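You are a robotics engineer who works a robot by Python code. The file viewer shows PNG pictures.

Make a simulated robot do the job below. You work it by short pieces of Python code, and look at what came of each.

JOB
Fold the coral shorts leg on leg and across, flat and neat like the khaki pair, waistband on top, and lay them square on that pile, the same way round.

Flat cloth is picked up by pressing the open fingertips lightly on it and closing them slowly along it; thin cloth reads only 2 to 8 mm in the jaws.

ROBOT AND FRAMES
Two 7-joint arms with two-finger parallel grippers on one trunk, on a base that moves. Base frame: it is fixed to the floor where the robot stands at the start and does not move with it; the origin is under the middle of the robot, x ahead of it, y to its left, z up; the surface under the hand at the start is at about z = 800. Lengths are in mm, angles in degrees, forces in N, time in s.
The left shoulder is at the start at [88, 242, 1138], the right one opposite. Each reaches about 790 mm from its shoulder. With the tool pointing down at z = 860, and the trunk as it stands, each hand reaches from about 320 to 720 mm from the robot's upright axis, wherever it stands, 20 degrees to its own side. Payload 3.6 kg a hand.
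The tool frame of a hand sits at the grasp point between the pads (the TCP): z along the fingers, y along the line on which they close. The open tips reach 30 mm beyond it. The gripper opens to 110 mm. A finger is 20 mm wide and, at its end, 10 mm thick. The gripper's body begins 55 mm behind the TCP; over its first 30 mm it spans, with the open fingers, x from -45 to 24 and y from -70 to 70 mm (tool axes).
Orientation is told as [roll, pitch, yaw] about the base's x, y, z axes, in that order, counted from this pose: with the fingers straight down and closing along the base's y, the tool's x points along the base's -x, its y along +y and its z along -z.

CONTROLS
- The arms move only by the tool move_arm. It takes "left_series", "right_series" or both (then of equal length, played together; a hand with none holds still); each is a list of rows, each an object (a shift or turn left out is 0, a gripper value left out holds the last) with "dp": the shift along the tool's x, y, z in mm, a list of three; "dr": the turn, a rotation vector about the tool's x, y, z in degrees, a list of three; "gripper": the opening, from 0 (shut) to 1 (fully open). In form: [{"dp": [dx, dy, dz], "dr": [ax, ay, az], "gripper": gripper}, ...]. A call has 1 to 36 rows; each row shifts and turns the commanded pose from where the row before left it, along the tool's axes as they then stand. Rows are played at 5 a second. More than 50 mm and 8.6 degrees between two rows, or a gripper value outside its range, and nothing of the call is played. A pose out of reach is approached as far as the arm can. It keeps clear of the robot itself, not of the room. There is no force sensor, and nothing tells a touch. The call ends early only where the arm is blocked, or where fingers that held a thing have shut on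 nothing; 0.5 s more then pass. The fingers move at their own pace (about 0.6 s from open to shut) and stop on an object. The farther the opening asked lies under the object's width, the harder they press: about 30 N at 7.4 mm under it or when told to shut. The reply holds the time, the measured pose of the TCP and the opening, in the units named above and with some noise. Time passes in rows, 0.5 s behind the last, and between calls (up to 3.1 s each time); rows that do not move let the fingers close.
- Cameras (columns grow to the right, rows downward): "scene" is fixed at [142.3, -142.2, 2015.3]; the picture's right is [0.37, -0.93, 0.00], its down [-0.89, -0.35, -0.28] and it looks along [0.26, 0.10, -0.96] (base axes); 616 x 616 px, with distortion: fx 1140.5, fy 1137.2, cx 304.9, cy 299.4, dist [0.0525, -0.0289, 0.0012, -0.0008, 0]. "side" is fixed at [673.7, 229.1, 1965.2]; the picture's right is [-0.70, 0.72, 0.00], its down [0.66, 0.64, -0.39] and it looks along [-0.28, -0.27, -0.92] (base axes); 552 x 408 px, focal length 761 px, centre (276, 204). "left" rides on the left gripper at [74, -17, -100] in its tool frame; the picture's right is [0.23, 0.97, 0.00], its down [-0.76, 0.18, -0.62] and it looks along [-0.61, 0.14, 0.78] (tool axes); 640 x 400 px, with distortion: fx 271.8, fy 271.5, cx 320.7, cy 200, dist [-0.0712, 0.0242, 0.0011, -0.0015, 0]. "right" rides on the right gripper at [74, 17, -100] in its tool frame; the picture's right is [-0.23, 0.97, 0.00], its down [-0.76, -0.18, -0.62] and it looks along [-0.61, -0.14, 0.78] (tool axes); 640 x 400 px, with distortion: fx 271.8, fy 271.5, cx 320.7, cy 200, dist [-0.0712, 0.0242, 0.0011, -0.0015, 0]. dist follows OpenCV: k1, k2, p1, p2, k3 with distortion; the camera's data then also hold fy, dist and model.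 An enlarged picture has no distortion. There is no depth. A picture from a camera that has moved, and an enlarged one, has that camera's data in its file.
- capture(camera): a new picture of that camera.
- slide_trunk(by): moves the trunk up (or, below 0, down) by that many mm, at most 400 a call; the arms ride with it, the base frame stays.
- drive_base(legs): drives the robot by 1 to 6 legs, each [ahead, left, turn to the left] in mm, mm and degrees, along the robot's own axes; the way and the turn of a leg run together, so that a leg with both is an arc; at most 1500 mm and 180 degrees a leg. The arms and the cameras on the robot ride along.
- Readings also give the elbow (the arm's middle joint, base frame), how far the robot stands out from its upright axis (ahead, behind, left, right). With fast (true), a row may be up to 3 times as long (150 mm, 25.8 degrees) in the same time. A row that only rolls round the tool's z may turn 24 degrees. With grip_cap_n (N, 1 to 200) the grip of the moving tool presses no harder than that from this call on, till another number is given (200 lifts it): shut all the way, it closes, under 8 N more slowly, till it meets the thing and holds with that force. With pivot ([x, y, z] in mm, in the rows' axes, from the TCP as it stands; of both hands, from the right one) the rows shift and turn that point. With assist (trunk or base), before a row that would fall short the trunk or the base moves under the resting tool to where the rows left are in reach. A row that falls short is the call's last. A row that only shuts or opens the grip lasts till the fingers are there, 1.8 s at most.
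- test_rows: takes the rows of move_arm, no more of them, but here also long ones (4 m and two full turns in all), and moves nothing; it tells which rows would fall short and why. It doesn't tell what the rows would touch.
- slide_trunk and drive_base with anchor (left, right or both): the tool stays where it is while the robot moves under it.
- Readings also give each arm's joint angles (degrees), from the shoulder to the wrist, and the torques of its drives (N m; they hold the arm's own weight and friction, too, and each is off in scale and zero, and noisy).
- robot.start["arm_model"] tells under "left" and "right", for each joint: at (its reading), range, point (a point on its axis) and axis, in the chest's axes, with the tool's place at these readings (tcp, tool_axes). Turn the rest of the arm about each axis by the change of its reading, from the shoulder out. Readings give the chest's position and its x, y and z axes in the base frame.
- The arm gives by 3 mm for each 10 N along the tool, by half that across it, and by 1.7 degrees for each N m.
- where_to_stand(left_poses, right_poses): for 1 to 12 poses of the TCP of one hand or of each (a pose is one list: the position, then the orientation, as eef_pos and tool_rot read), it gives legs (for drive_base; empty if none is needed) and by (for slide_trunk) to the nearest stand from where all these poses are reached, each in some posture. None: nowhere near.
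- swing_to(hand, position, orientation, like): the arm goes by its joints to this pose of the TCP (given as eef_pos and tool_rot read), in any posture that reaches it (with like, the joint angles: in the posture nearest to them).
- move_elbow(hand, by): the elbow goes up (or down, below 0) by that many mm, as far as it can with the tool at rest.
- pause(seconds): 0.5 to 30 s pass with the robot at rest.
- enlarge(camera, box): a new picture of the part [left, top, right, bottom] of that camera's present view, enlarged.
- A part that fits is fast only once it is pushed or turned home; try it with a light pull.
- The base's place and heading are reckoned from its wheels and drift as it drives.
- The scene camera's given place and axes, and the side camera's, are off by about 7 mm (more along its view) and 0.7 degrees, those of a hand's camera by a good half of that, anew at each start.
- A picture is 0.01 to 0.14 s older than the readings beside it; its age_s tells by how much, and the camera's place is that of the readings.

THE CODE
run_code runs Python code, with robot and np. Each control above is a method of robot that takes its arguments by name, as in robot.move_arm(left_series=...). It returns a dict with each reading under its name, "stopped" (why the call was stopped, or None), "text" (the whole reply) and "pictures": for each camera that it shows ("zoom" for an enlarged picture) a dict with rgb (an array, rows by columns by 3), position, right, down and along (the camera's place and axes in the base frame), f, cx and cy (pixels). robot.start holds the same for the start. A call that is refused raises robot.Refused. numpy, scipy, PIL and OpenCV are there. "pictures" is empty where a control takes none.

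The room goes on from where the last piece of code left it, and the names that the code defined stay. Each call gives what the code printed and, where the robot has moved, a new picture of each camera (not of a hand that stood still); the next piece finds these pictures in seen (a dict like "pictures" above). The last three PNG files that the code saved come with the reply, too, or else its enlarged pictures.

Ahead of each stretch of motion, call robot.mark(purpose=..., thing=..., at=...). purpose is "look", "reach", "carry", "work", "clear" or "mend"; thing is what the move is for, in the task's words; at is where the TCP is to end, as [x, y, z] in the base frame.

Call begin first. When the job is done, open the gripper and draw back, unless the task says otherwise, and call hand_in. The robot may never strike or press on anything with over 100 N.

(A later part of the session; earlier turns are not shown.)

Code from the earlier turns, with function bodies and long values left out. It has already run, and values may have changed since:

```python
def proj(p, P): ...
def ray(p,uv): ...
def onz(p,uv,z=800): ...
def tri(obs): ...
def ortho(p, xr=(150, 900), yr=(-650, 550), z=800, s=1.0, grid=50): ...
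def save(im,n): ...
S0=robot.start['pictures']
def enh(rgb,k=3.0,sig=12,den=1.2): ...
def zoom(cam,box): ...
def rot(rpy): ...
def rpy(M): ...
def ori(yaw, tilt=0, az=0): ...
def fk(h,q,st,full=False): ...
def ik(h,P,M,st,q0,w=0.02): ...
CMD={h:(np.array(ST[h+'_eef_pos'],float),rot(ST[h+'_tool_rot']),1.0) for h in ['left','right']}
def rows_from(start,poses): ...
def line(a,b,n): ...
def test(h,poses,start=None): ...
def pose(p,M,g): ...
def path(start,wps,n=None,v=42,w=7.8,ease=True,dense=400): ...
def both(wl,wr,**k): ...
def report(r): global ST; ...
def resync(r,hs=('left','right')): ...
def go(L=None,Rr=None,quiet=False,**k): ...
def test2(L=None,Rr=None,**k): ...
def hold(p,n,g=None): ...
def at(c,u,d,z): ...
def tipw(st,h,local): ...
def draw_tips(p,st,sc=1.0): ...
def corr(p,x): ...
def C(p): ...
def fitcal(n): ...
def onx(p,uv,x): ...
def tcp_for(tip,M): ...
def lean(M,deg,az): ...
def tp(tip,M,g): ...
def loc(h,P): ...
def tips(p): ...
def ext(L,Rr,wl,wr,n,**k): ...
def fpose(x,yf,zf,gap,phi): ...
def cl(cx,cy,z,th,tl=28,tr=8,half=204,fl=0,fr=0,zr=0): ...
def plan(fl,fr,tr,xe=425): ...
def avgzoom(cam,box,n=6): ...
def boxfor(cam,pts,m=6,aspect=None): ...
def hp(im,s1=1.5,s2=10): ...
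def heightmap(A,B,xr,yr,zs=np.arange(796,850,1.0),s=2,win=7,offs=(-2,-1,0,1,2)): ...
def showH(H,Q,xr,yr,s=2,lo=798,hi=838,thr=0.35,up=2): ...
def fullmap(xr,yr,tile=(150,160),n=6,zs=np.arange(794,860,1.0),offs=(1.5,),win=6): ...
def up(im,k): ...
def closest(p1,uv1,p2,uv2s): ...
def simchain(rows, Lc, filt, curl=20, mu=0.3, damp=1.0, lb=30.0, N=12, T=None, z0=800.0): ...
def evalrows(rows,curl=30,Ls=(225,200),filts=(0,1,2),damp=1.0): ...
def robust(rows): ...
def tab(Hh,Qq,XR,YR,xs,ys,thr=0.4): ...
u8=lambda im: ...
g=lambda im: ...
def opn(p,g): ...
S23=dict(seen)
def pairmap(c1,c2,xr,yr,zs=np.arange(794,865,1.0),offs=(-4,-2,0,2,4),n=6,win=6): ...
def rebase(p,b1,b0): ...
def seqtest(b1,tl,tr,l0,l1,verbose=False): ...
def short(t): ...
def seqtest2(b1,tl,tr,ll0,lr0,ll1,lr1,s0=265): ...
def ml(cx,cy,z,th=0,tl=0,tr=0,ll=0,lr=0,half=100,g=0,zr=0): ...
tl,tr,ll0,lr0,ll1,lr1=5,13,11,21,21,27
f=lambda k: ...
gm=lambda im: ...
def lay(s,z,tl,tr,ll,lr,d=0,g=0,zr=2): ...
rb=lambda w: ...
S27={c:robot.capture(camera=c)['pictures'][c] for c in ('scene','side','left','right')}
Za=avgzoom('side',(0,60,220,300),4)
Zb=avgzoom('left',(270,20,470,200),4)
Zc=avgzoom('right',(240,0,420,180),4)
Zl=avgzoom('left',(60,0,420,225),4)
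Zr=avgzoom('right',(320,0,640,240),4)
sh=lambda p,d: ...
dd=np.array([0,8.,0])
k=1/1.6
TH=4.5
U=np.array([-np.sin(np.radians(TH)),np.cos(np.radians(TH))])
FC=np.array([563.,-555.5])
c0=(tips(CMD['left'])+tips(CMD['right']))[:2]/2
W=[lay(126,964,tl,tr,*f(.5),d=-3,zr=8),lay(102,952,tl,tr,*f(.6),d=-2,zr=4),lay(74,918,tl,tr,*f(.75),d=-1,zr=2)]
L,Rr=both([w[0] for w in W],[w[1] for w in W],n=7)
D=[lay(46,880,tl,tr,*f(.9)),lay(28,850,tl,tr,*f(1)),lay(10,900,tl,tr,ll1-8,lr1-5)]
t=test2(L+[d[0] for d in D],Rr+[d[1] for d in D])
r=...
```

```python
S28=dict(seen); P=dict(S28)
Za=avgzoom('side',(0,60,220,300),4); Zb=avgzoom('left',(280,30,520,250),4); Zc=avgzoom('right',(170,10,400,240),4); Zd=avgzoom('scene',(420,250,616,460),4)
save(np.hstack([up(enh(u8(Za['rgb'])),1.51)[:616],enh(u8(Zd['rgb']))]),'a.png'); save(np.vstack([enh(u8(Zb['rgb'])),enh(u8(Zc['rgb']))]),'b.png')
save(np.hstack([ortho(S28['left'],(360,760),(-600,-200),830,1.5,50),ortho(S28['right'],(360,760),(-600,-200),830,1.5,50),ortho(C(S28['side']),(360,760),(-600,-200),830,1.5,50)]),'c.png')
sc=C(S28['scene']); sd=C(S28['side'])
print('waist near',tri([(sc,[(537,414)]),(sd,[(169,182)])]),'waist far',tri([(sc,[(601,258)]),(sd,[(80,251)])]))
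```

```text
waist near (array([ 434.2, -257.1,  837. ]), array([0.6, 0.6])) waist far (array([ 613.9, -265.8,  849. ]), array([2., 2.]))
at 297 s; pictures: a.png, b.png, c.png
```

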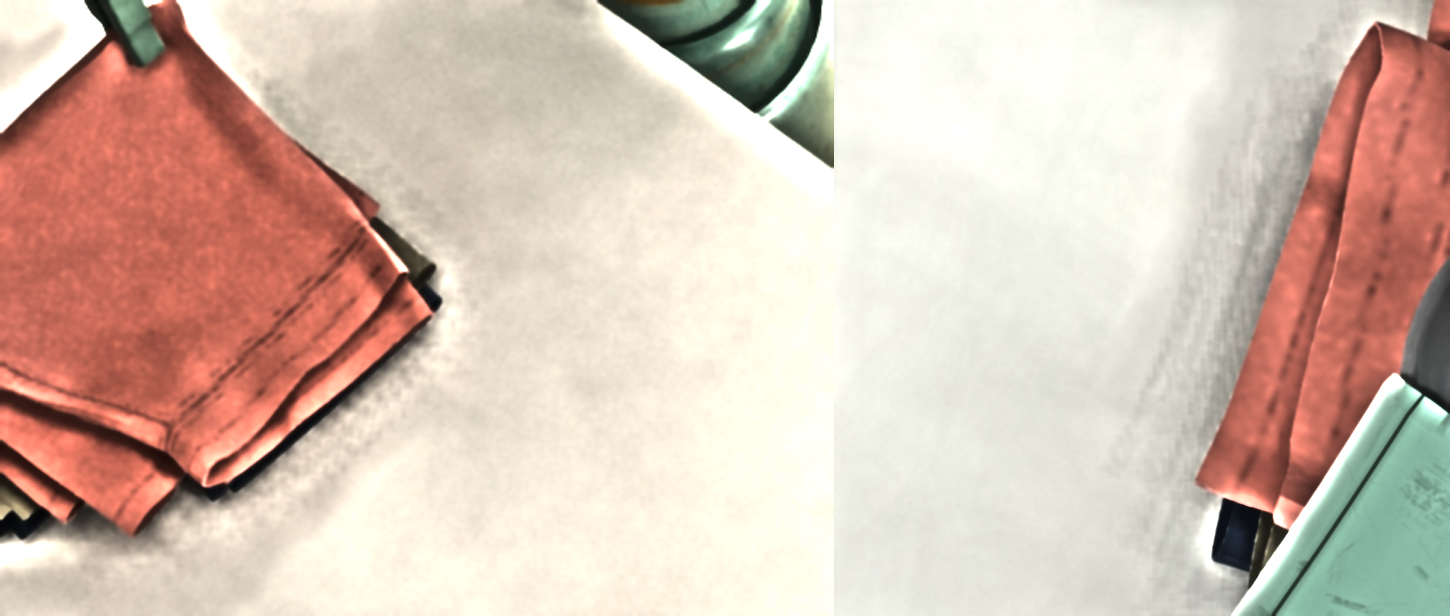

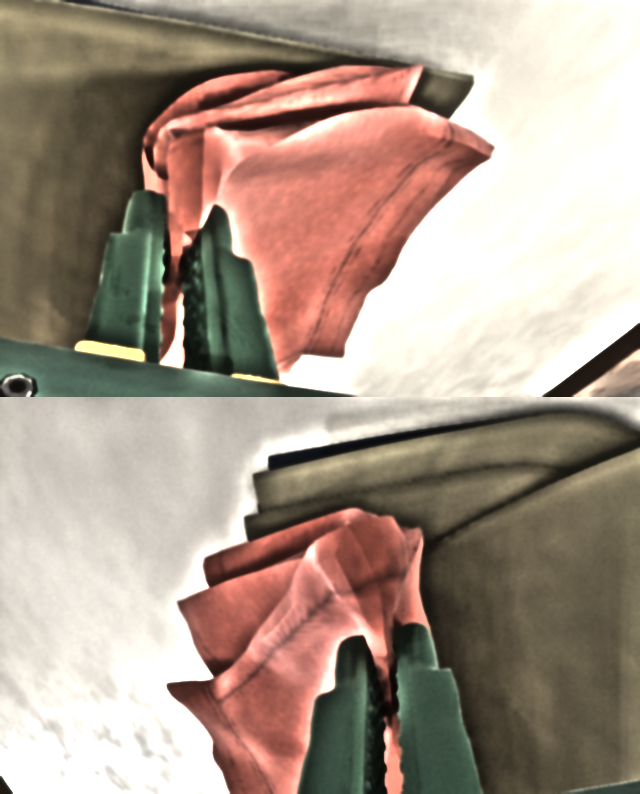

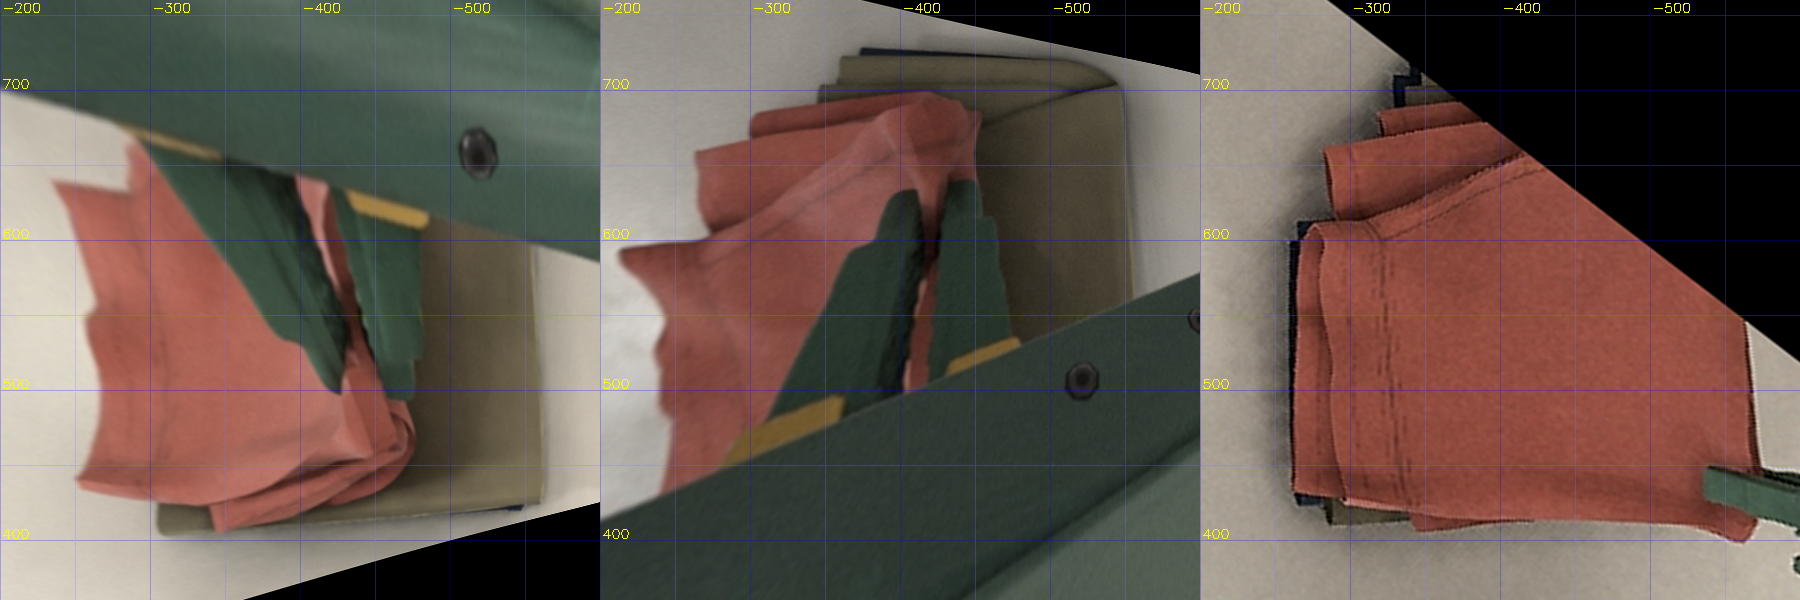

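```python
ok=False
for ll1,se in [(25,30),(23,30),(21,30),(19,30),(19,34)]:
    W=[lay(55,905,tl,tr,19,26,d=0),lay(se+10,877,tl,tr,(19+ll1)/2,28,d=1),lay(se,852,tl,tr,ll1,30,d=2)]
    L,Rr=both([w[0] for w in W],[w[1] for w in W],n=6)
    D=[lay(se-18,880,tl,tr,ll1-4,28,d=2,g=.25),lay(se-20,915,tl,tr,ll1-12,22,d=2,g=.25)]
    t=test2(L+[d[0] for d in D],Rr+[d[1] for d in D]); print(ll1,se,short(t))
    if 'every row' in t: ok=True; break
if ok:
    robot.mark(purpose='carry',thing='coral shorts',at=[float(v) for v in Rr[-1][0]])
    r=go(L,Rr)
```

```text
25 30 OK
t 298.3 stopped None
left [462.7, -546.7, 878.8] [25.3, -4.7, 2.3] grip 8.3 | cmd [ 461.3 -546.1  879.1] [25.1 -4.5  2.4] q [102.2, -23.4, -110.0, 65.7, 134.1, -119.4, 127.4] tq [13.49, 0.34, 5.56, -1.74, -0.17, -0.2, 0.06]
right [656.2, -532.8, 880.2] [-30.8, 11.3, 177.7] grip 6.6 | cmd [ 656.8 -532.7  879.3] [-30.6  11.2 177.9] q [86.9, 32.7, -85.9, 80.0, -106.4, 62.9, 29.7] tq [15.19, 1.5, 6.36, -0.12, -0.07, -0.15, -0.06]
chest [102.2, -473.6, 1142.7] [31.8, -477.4, 4.5] [-256.0, 507.0]
at 298 s; pictures: scene, right, left, side
```

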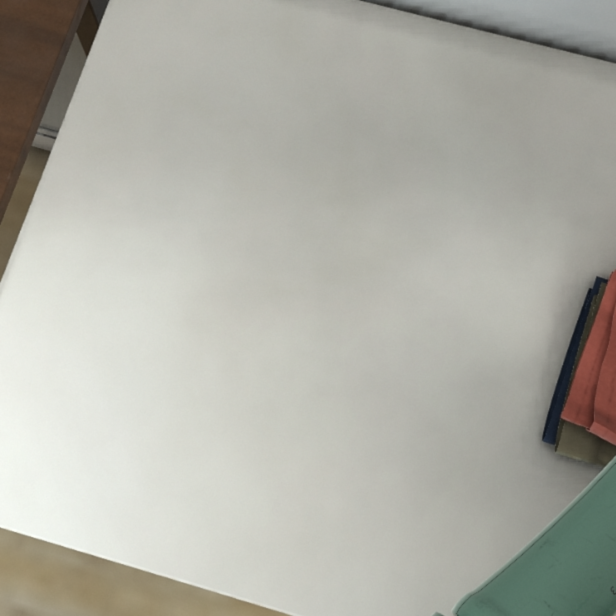

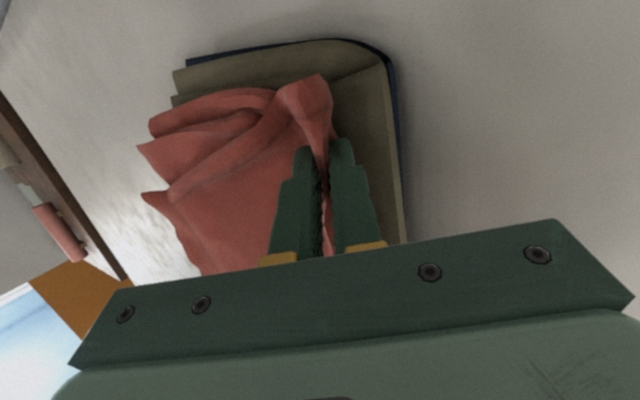

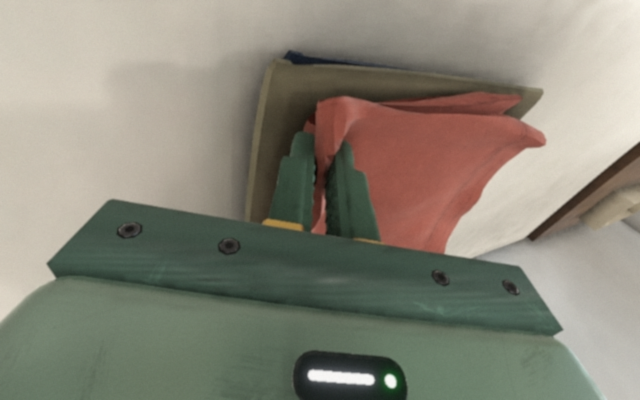

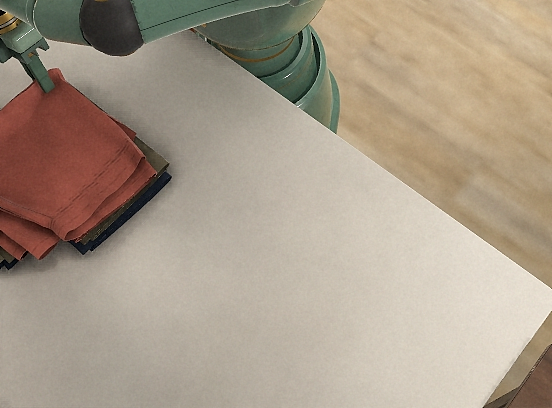

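```python
S29=dict(seen); P=dict(S29)
Za=avgzoom('side',(0,50,220,290),4); Zb=avgzoom('left',(230,40,560,260),4); Zc=avgzoom('right',(120,20,420,260),4)
save(up(enh(u8(Za['rgb'])),1.8),'a.png'); save(np.vstack([enh(u8(Zb['rgb'])),enh(u8(Zc['rgb']))]),'b.png')
save(np.hstack([ortho(S29['left'],(360,760),(-600,-200),835,1.5,50),ortho(S29['right'],(360,760),(-600,-200),835,1.5,50),ortho(C(S29['side']),(360,760),(-600,-200),840,1.5,50)]),'c.png')
sc=C(S29['scene']); sd=C(S29['side'])
print('waist near inner',tri([(sc,[(561,417)]),(sd,[(156,173)])]),'outer',tri([(sc,[(589,430)]),(sd,[(144,157)])]),'waist far',tri([(sc,[(613,272)]),(sd,[(64,240)])]))
```

```text
waist near inner (array([ 439. , -280.9,  842.8]), array([1.4, 1.4])) outer (array([ 434.7, -310.9,  851.9]), array([2.6, 2.6])) waist far (array([ 613.5, -291.4,  841.7]), array([8.5, 8.5]))
at 298 s; pictures: a.png, b.png, c.png
```

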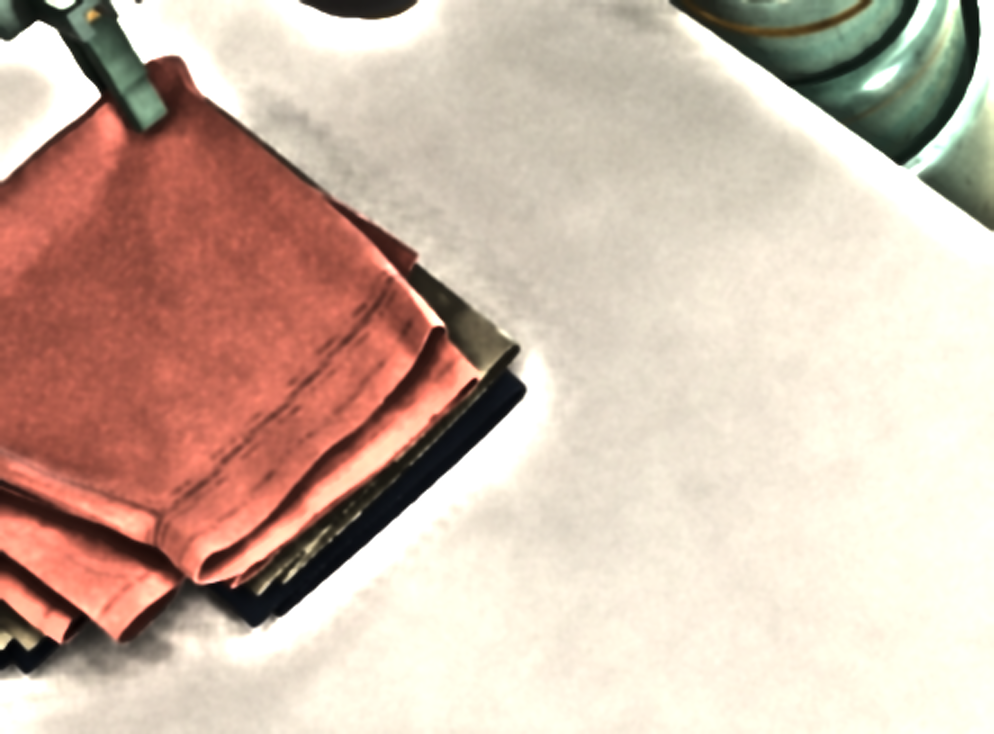

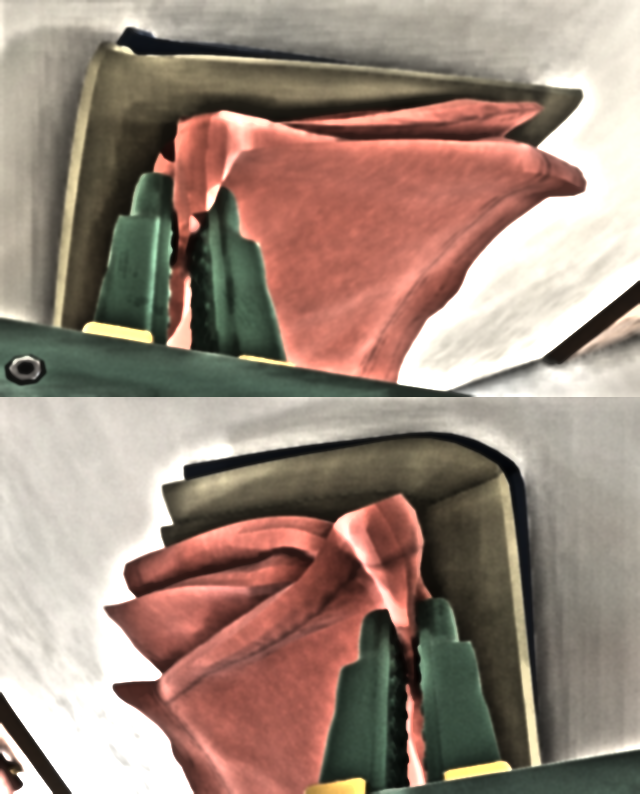

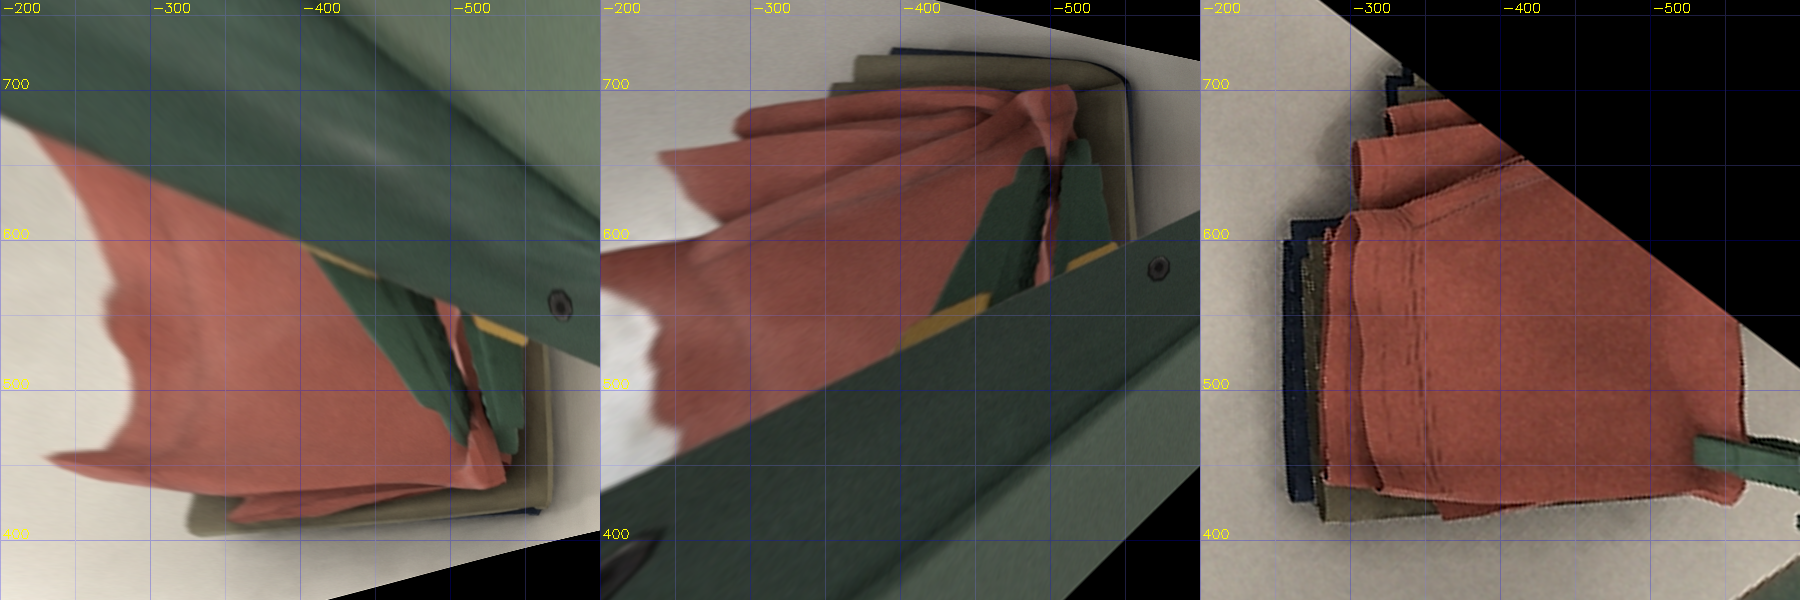

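```python
l0=CMD['left']; r0=CMD['right']
L=[opn(l0,0.15),opn(l0,0.24)]; Rr=[opn(r0,0.15),opn(r0,0.24)]
ok=False
for bk,l1 in [(16,20),(14,18),(10,18),(6,18)]:
    W=[lay(30-bk,874,tl,tr,l1,29,d=2,g=.26),lay(26-bk,910,tl,tr,l1-8,24,d=2,g=.3),lay(40,975,tl,tr-3,3,10,d=0,g=.45)]
    W[2]=(tp(tips(W[2][0])+[-25,0,0],W[2][0][1],.45),tp(tips(W[2][1])+[15,0,0],W[2][1][1],.45))
    L2,R2=ext(L,Rr,[w[0] for w in W],[w[1] for w in W],9)
    t=test2(L2,R2); print(bk,short(t))
    if 'every row' in t: ok=True; break
if ok:
    robot.mark(purpose='clear',thing='coral shorts',at=[float(v) for v in R2[-1][0]])
    r=go(L2,R2)
```

```text
16 OK
t 310.7 stopped None
left [433.7, -526.2, 1004.9] [3.0, -5.1, 4.1] grip 48.4 | cmd [ 432.7 -525.2 1004.8] [ 3.  -5.   4.2] q [114.3, -2.1, -92.3, 96.9, 133.1, -108.6, 133.1] tq [13.58, 1.75, 6.99, -2.35, 0.01, -0.14, 0.02]
right [668.7, -514.1, 1006.0] [-10.0, 9.8, -177.6] grip 50.7 | cmd [ 669.8 -513.3 1006.1] [ -10.2    9.8 -177.3] q [109.9, 19.2, -95.4, 69.4, -110.0, 91.6, 23.9] tq [18.03, 0.61, 6.57, -1.49, -0.13, -0.2, 0.06]
chest [102.6, -473.8, 1142.3] [31.9, -477.4, 4.5] [-256.0, 507.0]
at 311 s; pictures: scene, right, left, side
```

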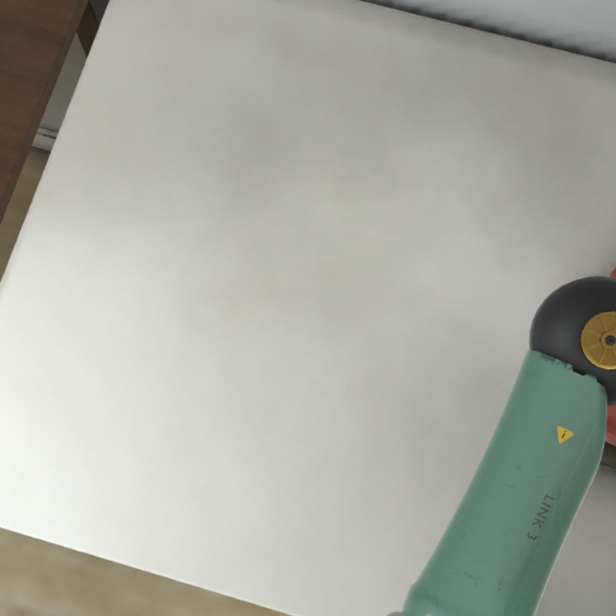

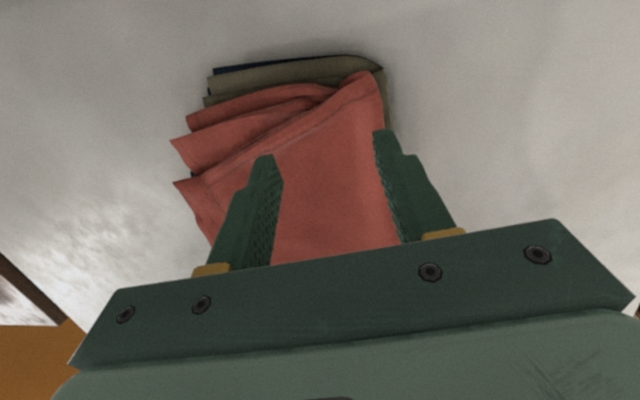

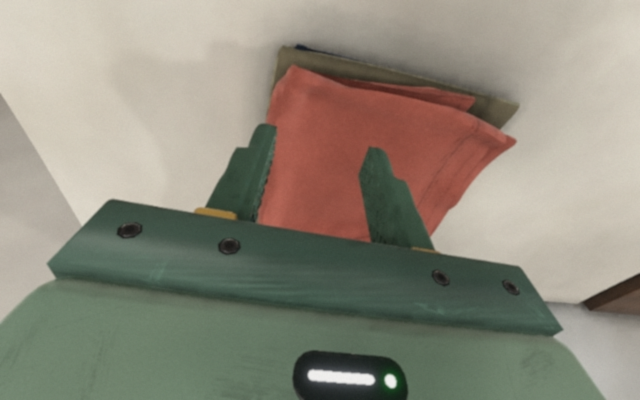

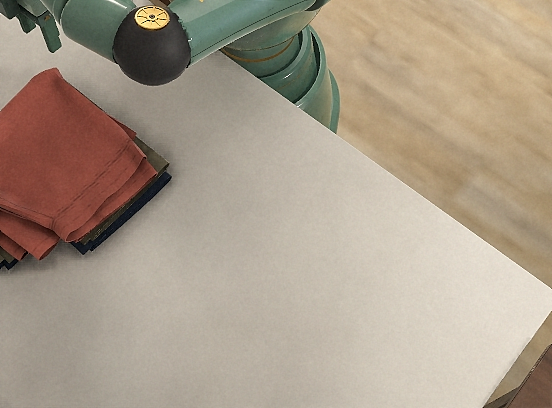

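```python
print(r['text'][:300])
S30=dict(seen); P=dict(S30)
Za=avgzoom('side',(0,50,220,290),6); Zb=avgzoom('left',(240,30,540,240),6); Zc=avgzoom('right',(150,40,420,260),6)
save(up(enh(u8(Za['rgb'])),1.8),'a.png'); save(np.vstack([up(enh(u8(Zb['rgb'])),1.4),up(enh(u8(Zc['rgb'])),1.4)]),'b.png')
save(np.hstack([u8(ortho(Zb,(360,760),(-600,-200),850,1.5,50)),u8(ortho(Zc,(360,760),(-600,-200),850,1.5,50)),u8(ortho(Za,(360,760),(-600,-200),850,1.5,50))]),'c.png')
```

```text
t: 310.7
left_eef_pos: [433.7, -526.2, 1004.9]
left_tool_rot: [3.0, -5.1, 4.1]
left_grip_width: 48.4
left_joint angles: [114.3, -2.1, -92.3, 96.9, 133.1, -108.6, 133.1]
left_joint torques: [13.58, 1.75, 6.99, -2.35, 0.01, -0.14, 0.02]
left_elbow: [408.0, -248.1, 1210.1]
right_eef_pos: [668.7, -514.1
at 311 s; pictures: a.png, b.png, c.png
```

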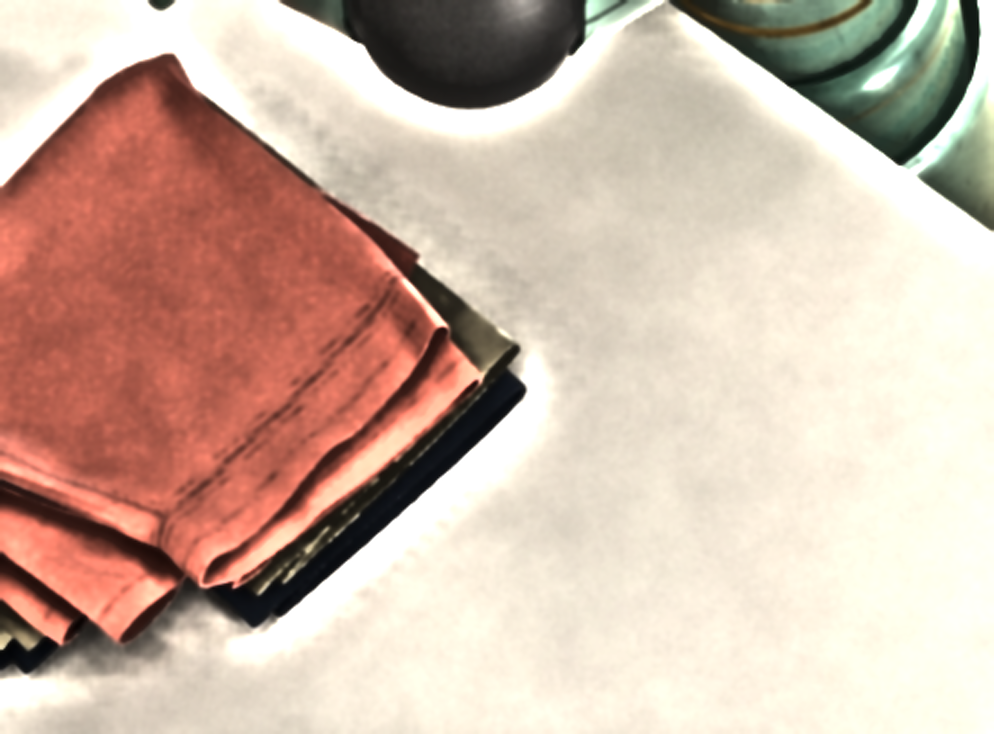

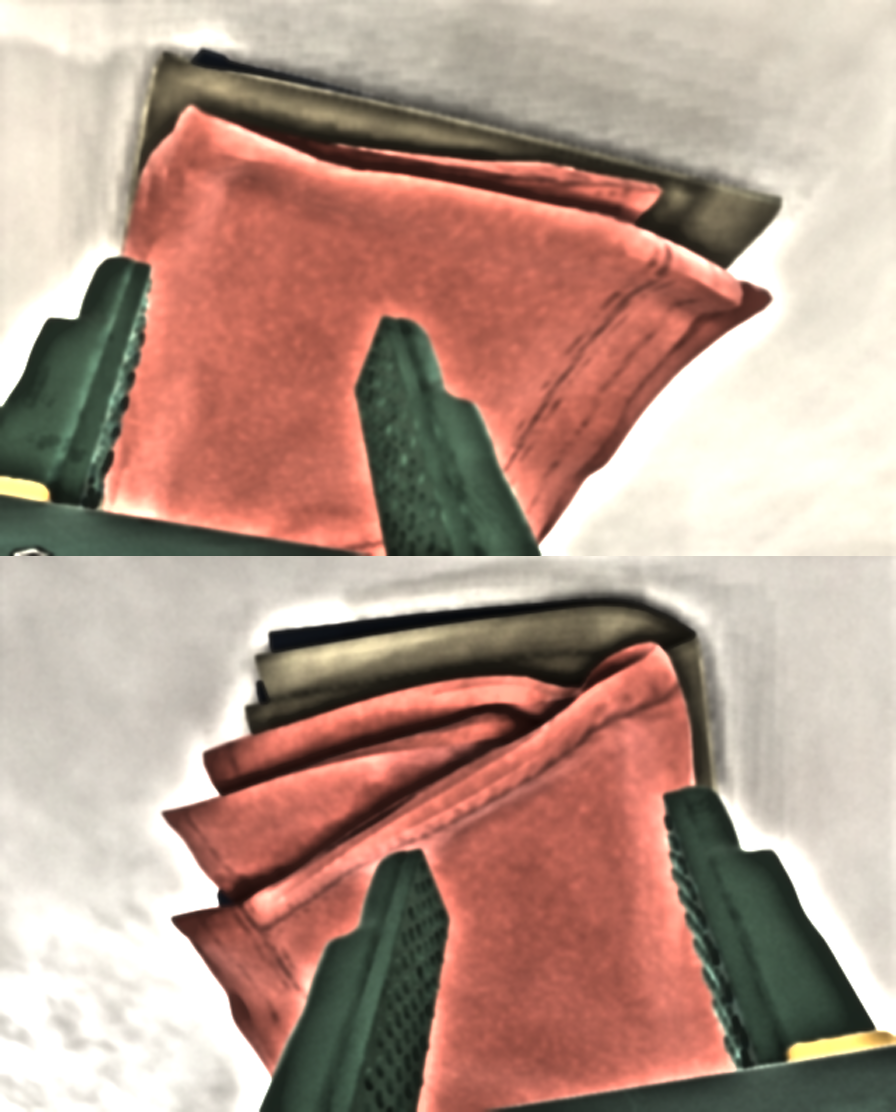

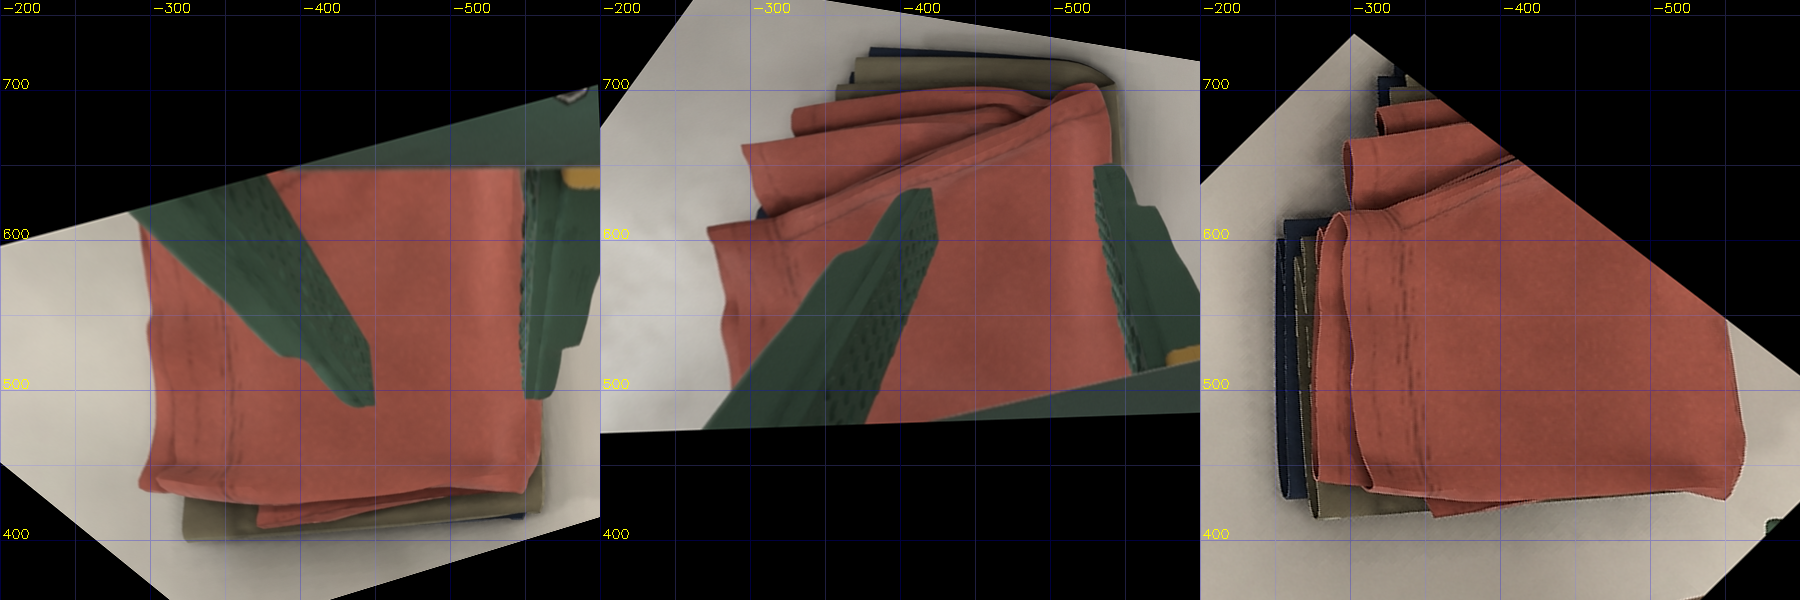

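```python
def hm2(A,B,xr,yr,zs,offs,win=7,s=2):
    return heightmap(A,B,xr,yr,zs=zs,offs=offs,win=win,s=s)
xr=(400,720); yr=(-580,-260); zs=np.arange(815,900,1.5)
Zb2=avgzoom('left',(250,50,530,260),8); Zc2=avgzoom('right',(160,50,420,280),8)
Zc2['rgb']=Zc2['rgb']+2; 
H1,Q1,o1=hm2(Zb2,Zc2,xr,yr,zs,(-6,-4,-2,0,2,4,6))
Zs2=avgzoom('side',(0,60,180,250),8)
H2,Q2,o2=hm2(Zs2,sh(Zb2,np.array([0,6.,0])),xr,yr,zs,(-6,-4,-2,0,2,4,6))
H3,Q3,o3=hm2(Zs2,sh(Zc2,np.array([0,8.,0])),xr,yr,zs,(-6,-4,-2,0,2,4,6))
save(np.hstack([showH(H,Q,xr,yr,lo=820,hi=890,thr=0.4,up=1) for H,Q in((H1,Q1),(H2,Q2),(H3,Q3))]),'a.png')
k=1/1.8; k2=1/1.4
print('fold near corner',tri([(Za,[(172*k,55*k)]),(sh(Zb,np.array([0,6.,0])),[(190*k2,105*k2)])]))
print('waist far corner',tri([(Za,[(203*k,585*k)]),(sh(Zc,np.array([0,8.,0])),[(172*k2,(918-556)*k2)])]))
print('A far hem',tri([(Za,[(122*k,641*k)]),(sh(Zc,np.array([0,8.,0])),[(163*k2,(813-556)*k2)])]))
print('B far hem',tri([(Za,[(64*k,643*k)]),(sh(Zc,np.array([0,8.,0])),[(204*k2,(757-556)*k2)])]))
print('khaki waist near',tri([(Za,[(519*k,348*k)]),(sh(Zb,np.array([0,6.,0])),[(780*k2,199*k2)])]))
```

```text
[(0.37, -6), (0.36, -4), (0.36, -2), (0.36, 0), (0.36, 2), (0.36, 4), (0.36, 6)]
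[(0.38, -6), (0.39, -4), (0.38, -2), (0.38, 0), (0.53, 2), (0.41, 4), (0.38, 6)]
[(0.29, -6), (0.28, -4), (0.27, -2), (0.26, 0), (0.26, 2), (0.24, 4), (0.22, 6)]
fold near corner (array([ 429.4, -542.5,  858.6]), array([0.7, 0.7]))
waist far corner (array([ 617.6, -282.8,  868.5]), array([0.8, 0.8]))
A far hem (array([ 665.1, -293.5,  857.4]), array([0.1, 0.1]))
B far hem (array([ 685.8, -318.3,  847.2]), array([0.4, 0.4]))
khaki waist near (array([ 406. , -289.5,  818.2]), array([1.1, 1.1]))
at 311 s; pictures: a.png
```

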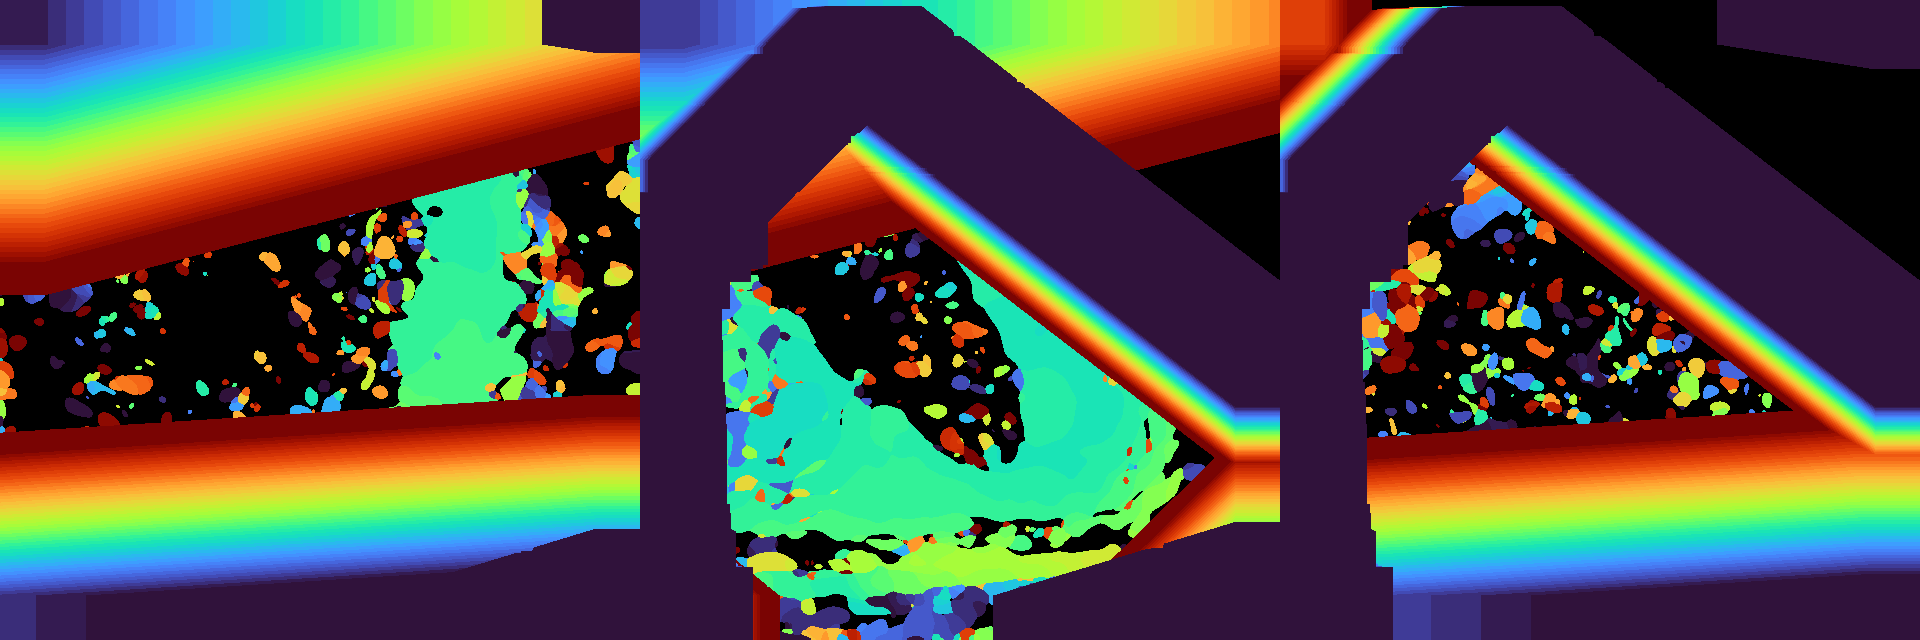

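```python
tab(H2,Q2,xr,yr,range(600,410,-15),range(-290,-560,-20),0.45)
tab(H1,Q1,xr,yr,range(630,510,-15),range(-450,-550,-10),0.45)
# far edge heights: the right camera from its present and its former place
Zprev=S29['right']
save(np.hstack([up(S0['side']['rgb'][50:290,0:220],3),up(S30['side']['rgb'][50:290,0:220],3)]),'a.png')
Zc3=avgzoom('right',(290,50,400,130),8); save(up(gm(Zc3['rgb']),1.5),'b.png')
```

```text
-290 -310 -330 -350 -370 -390 -410 -430 -450 -470 -490 -510 -530 -550
600      .    .    .    .    .    .    .    .    .    .    .    .    .    .
585      .    .    .    .    .    .    .    .    .    .    .    .    .    .
570      .   46    .    .    .    .    .   45    .    .    .    .    .    .
555      .   46   45    .    .    .    .   75   43    .    .    .    .    .
540      .   48   43   43    .    .    .    .   43   43    .    .    .    .
525      .   34   42   42   18    .    .    .    .   45   43    .    .    .
510      .   30   42   42   45   46    .    .    .   45   43   45    .    .
495      .   30   42   43   45   45    .    .   43   43   45   46    .    .
480      .   63   43   45   46   46   46   45   45   45   45   49    .    .
465      .   46   46   46   46   46   46   46   46   46    .   51    .    .
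450      .    .    .    .   49    .   51    .   48   52    .    .    .    .
435      .    .   61    .   55   51   54   54   55   57    .    .    .    .
420      .    .   24    .   43   22   40   22    .    .    .    .    .    .
     -450 -460 -470 -480 -490 -500 -510 -520 -530 -540
630      .    .    .    .    .    .   45   46   15    .
615      .    .    .    .   45   45   46    .   27    .
600     67    .    .   45   45   45   46   46    .   70
585      .    .    .   46   46   45   46   72    .    .
570      .    .   46   46   46   46   46   46    .   61
555     84   46   46   46   48   46   15   48    .   22
540      .   46   46   48   48   48   48   48    .   15
525     70   49   48   48   48   48    .   54   30    .
at 311 s; pictures: a.png, b.png
```

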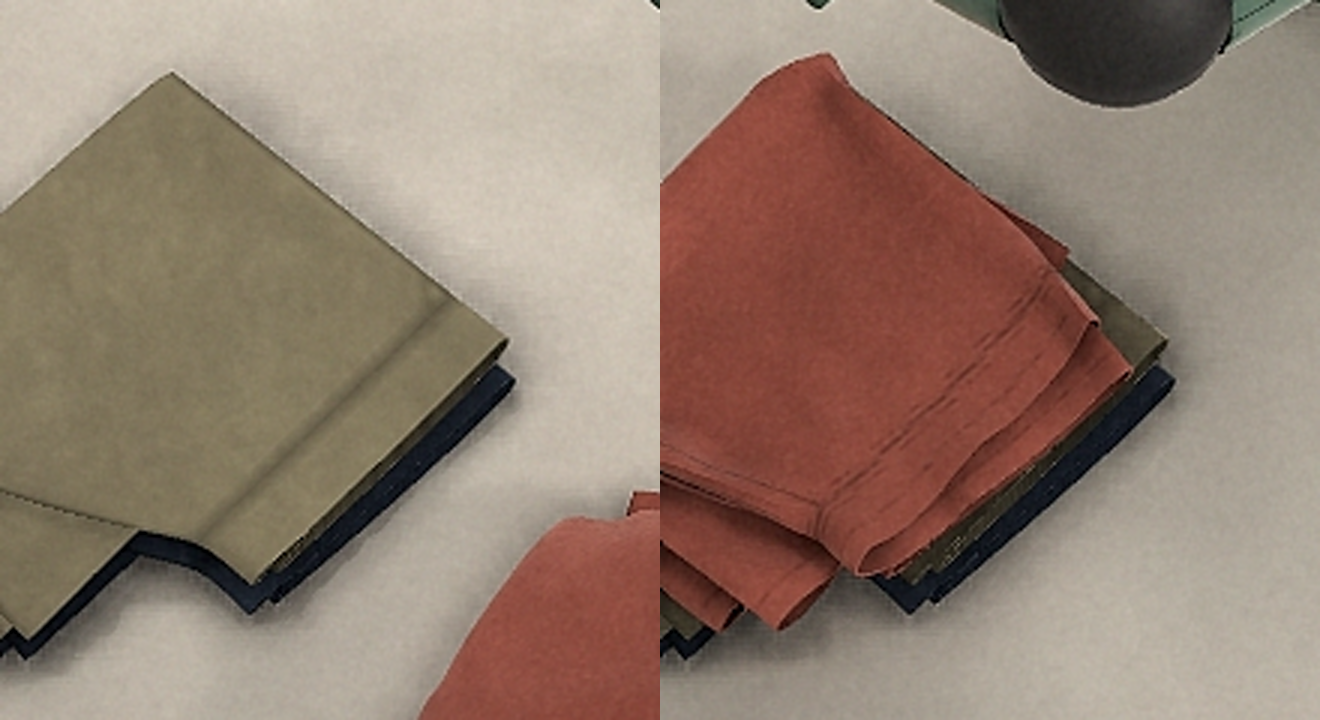

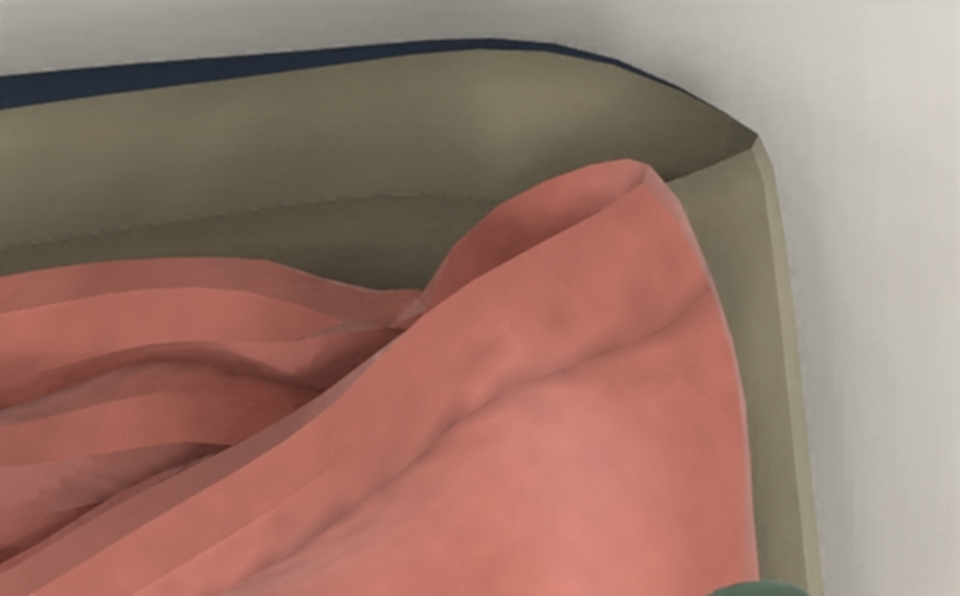

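```python
Zs3=avgzoom('side',(0,190,90,275),10); Zr3=avgzoom('right',(165,90,300,200),10)
save(np.vstack([up(enh(u8(Zs3['rgb'])),640/552*1.5)[:, :960], up(enh(u8(Zr3['rgb'])),1.5)]),'a.png')
xr3=(590,700); yr3=(-420,-270)
o=[]
for z in (845,860,875,890):
    o.append(np.vstack([enh(u8(ortho(Zs3,xr3,yr3,z,3,0))),enh(u8(ortho(sh(Zr3,np.array([0,8.,0])),xr3,yr3,z,3,0)))]))
save(np.hstack(o),'b.png')
```

```text
at 311 s; pictures: a.png, b.png
```

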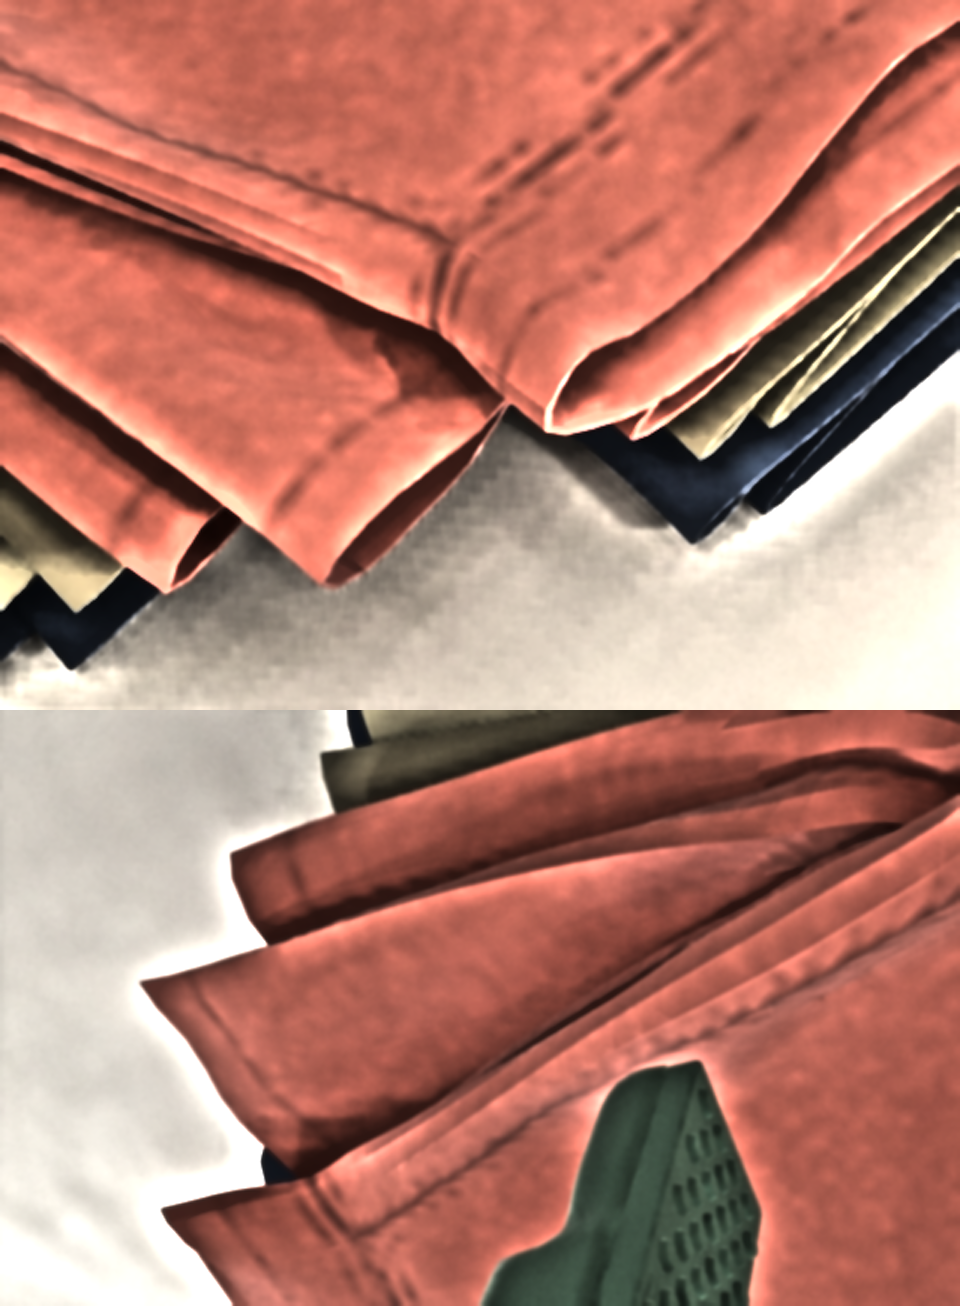

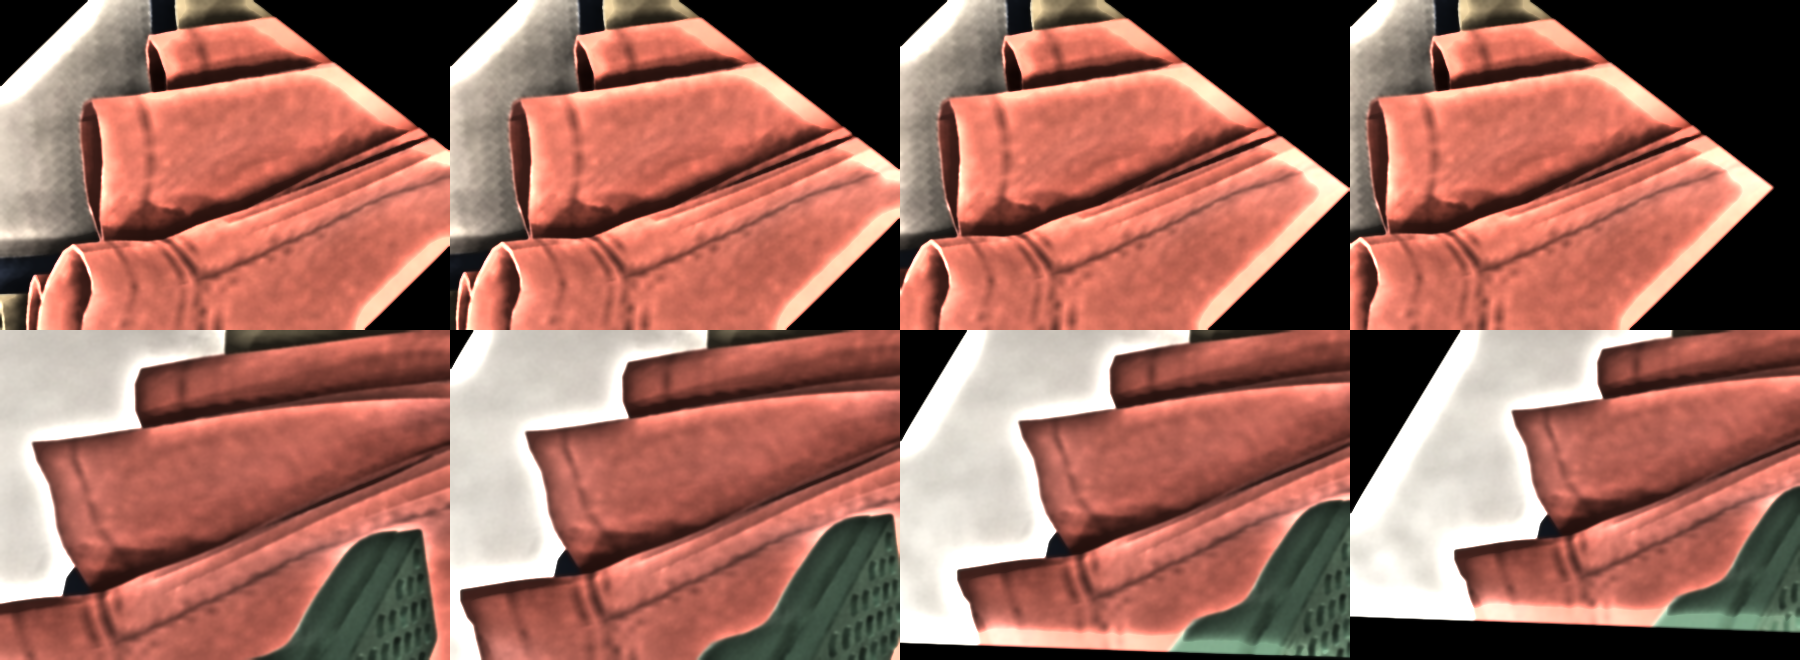

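```python
Zr_a=avgzoom('right',(230,50,400,170),10)
wl=[pose([385,-400,1050],ori(4.5,10,4.5),1.0)]
wr=[pose([662,-625,1025],lean(ori(-175.5,8,4.5),14,94.5),1.0)]
L,Rr=both(wl,wr)
t=test2(L,Rr); print(len(L),short(t))
if 'every row' in t:
    robot.mark(purpose='clear',thing='coral shorts',at=[float(v) for v in Rr[-1][0]])
    r=go(L,Rr)
```

```text
5 OK
t 312.2 stopped None
left [386.6, -400.1, 1049.5] [0.0, -10.0, 4.4] grip 110.0 | cmd [ 385. -400. 1050.] [  0.  -10.    4.5] q [121.8, 23.1, -88.6, 127.4, 135.6, -107.3, 138.5] tq [12.04, -0.2, 5.53, -3.22, -0.06, -0.2, 0.01]
right [660.5, -625.8, 1024.3] [-13.9, 7.6, -177.7] grip 109.8 | cmd [ 662. -625. 1025.] [ -14.1    7.8 -177.4] q [111.4, 36.8, -94.4, 77.8, -105.3, 94.0, 13.5] tq [17.7, -1.19, 7.16, -2.02, -0.07, -0.05, 0.0]
chest [102.3, -473.5, 1142.9] [31.9, -477.4, 4.5] [-256.0, 507.0]
at 312 s; pictures: scene, right, left, side, 969_zoom.png, 970_zoom.png, 971_zoom.png
```

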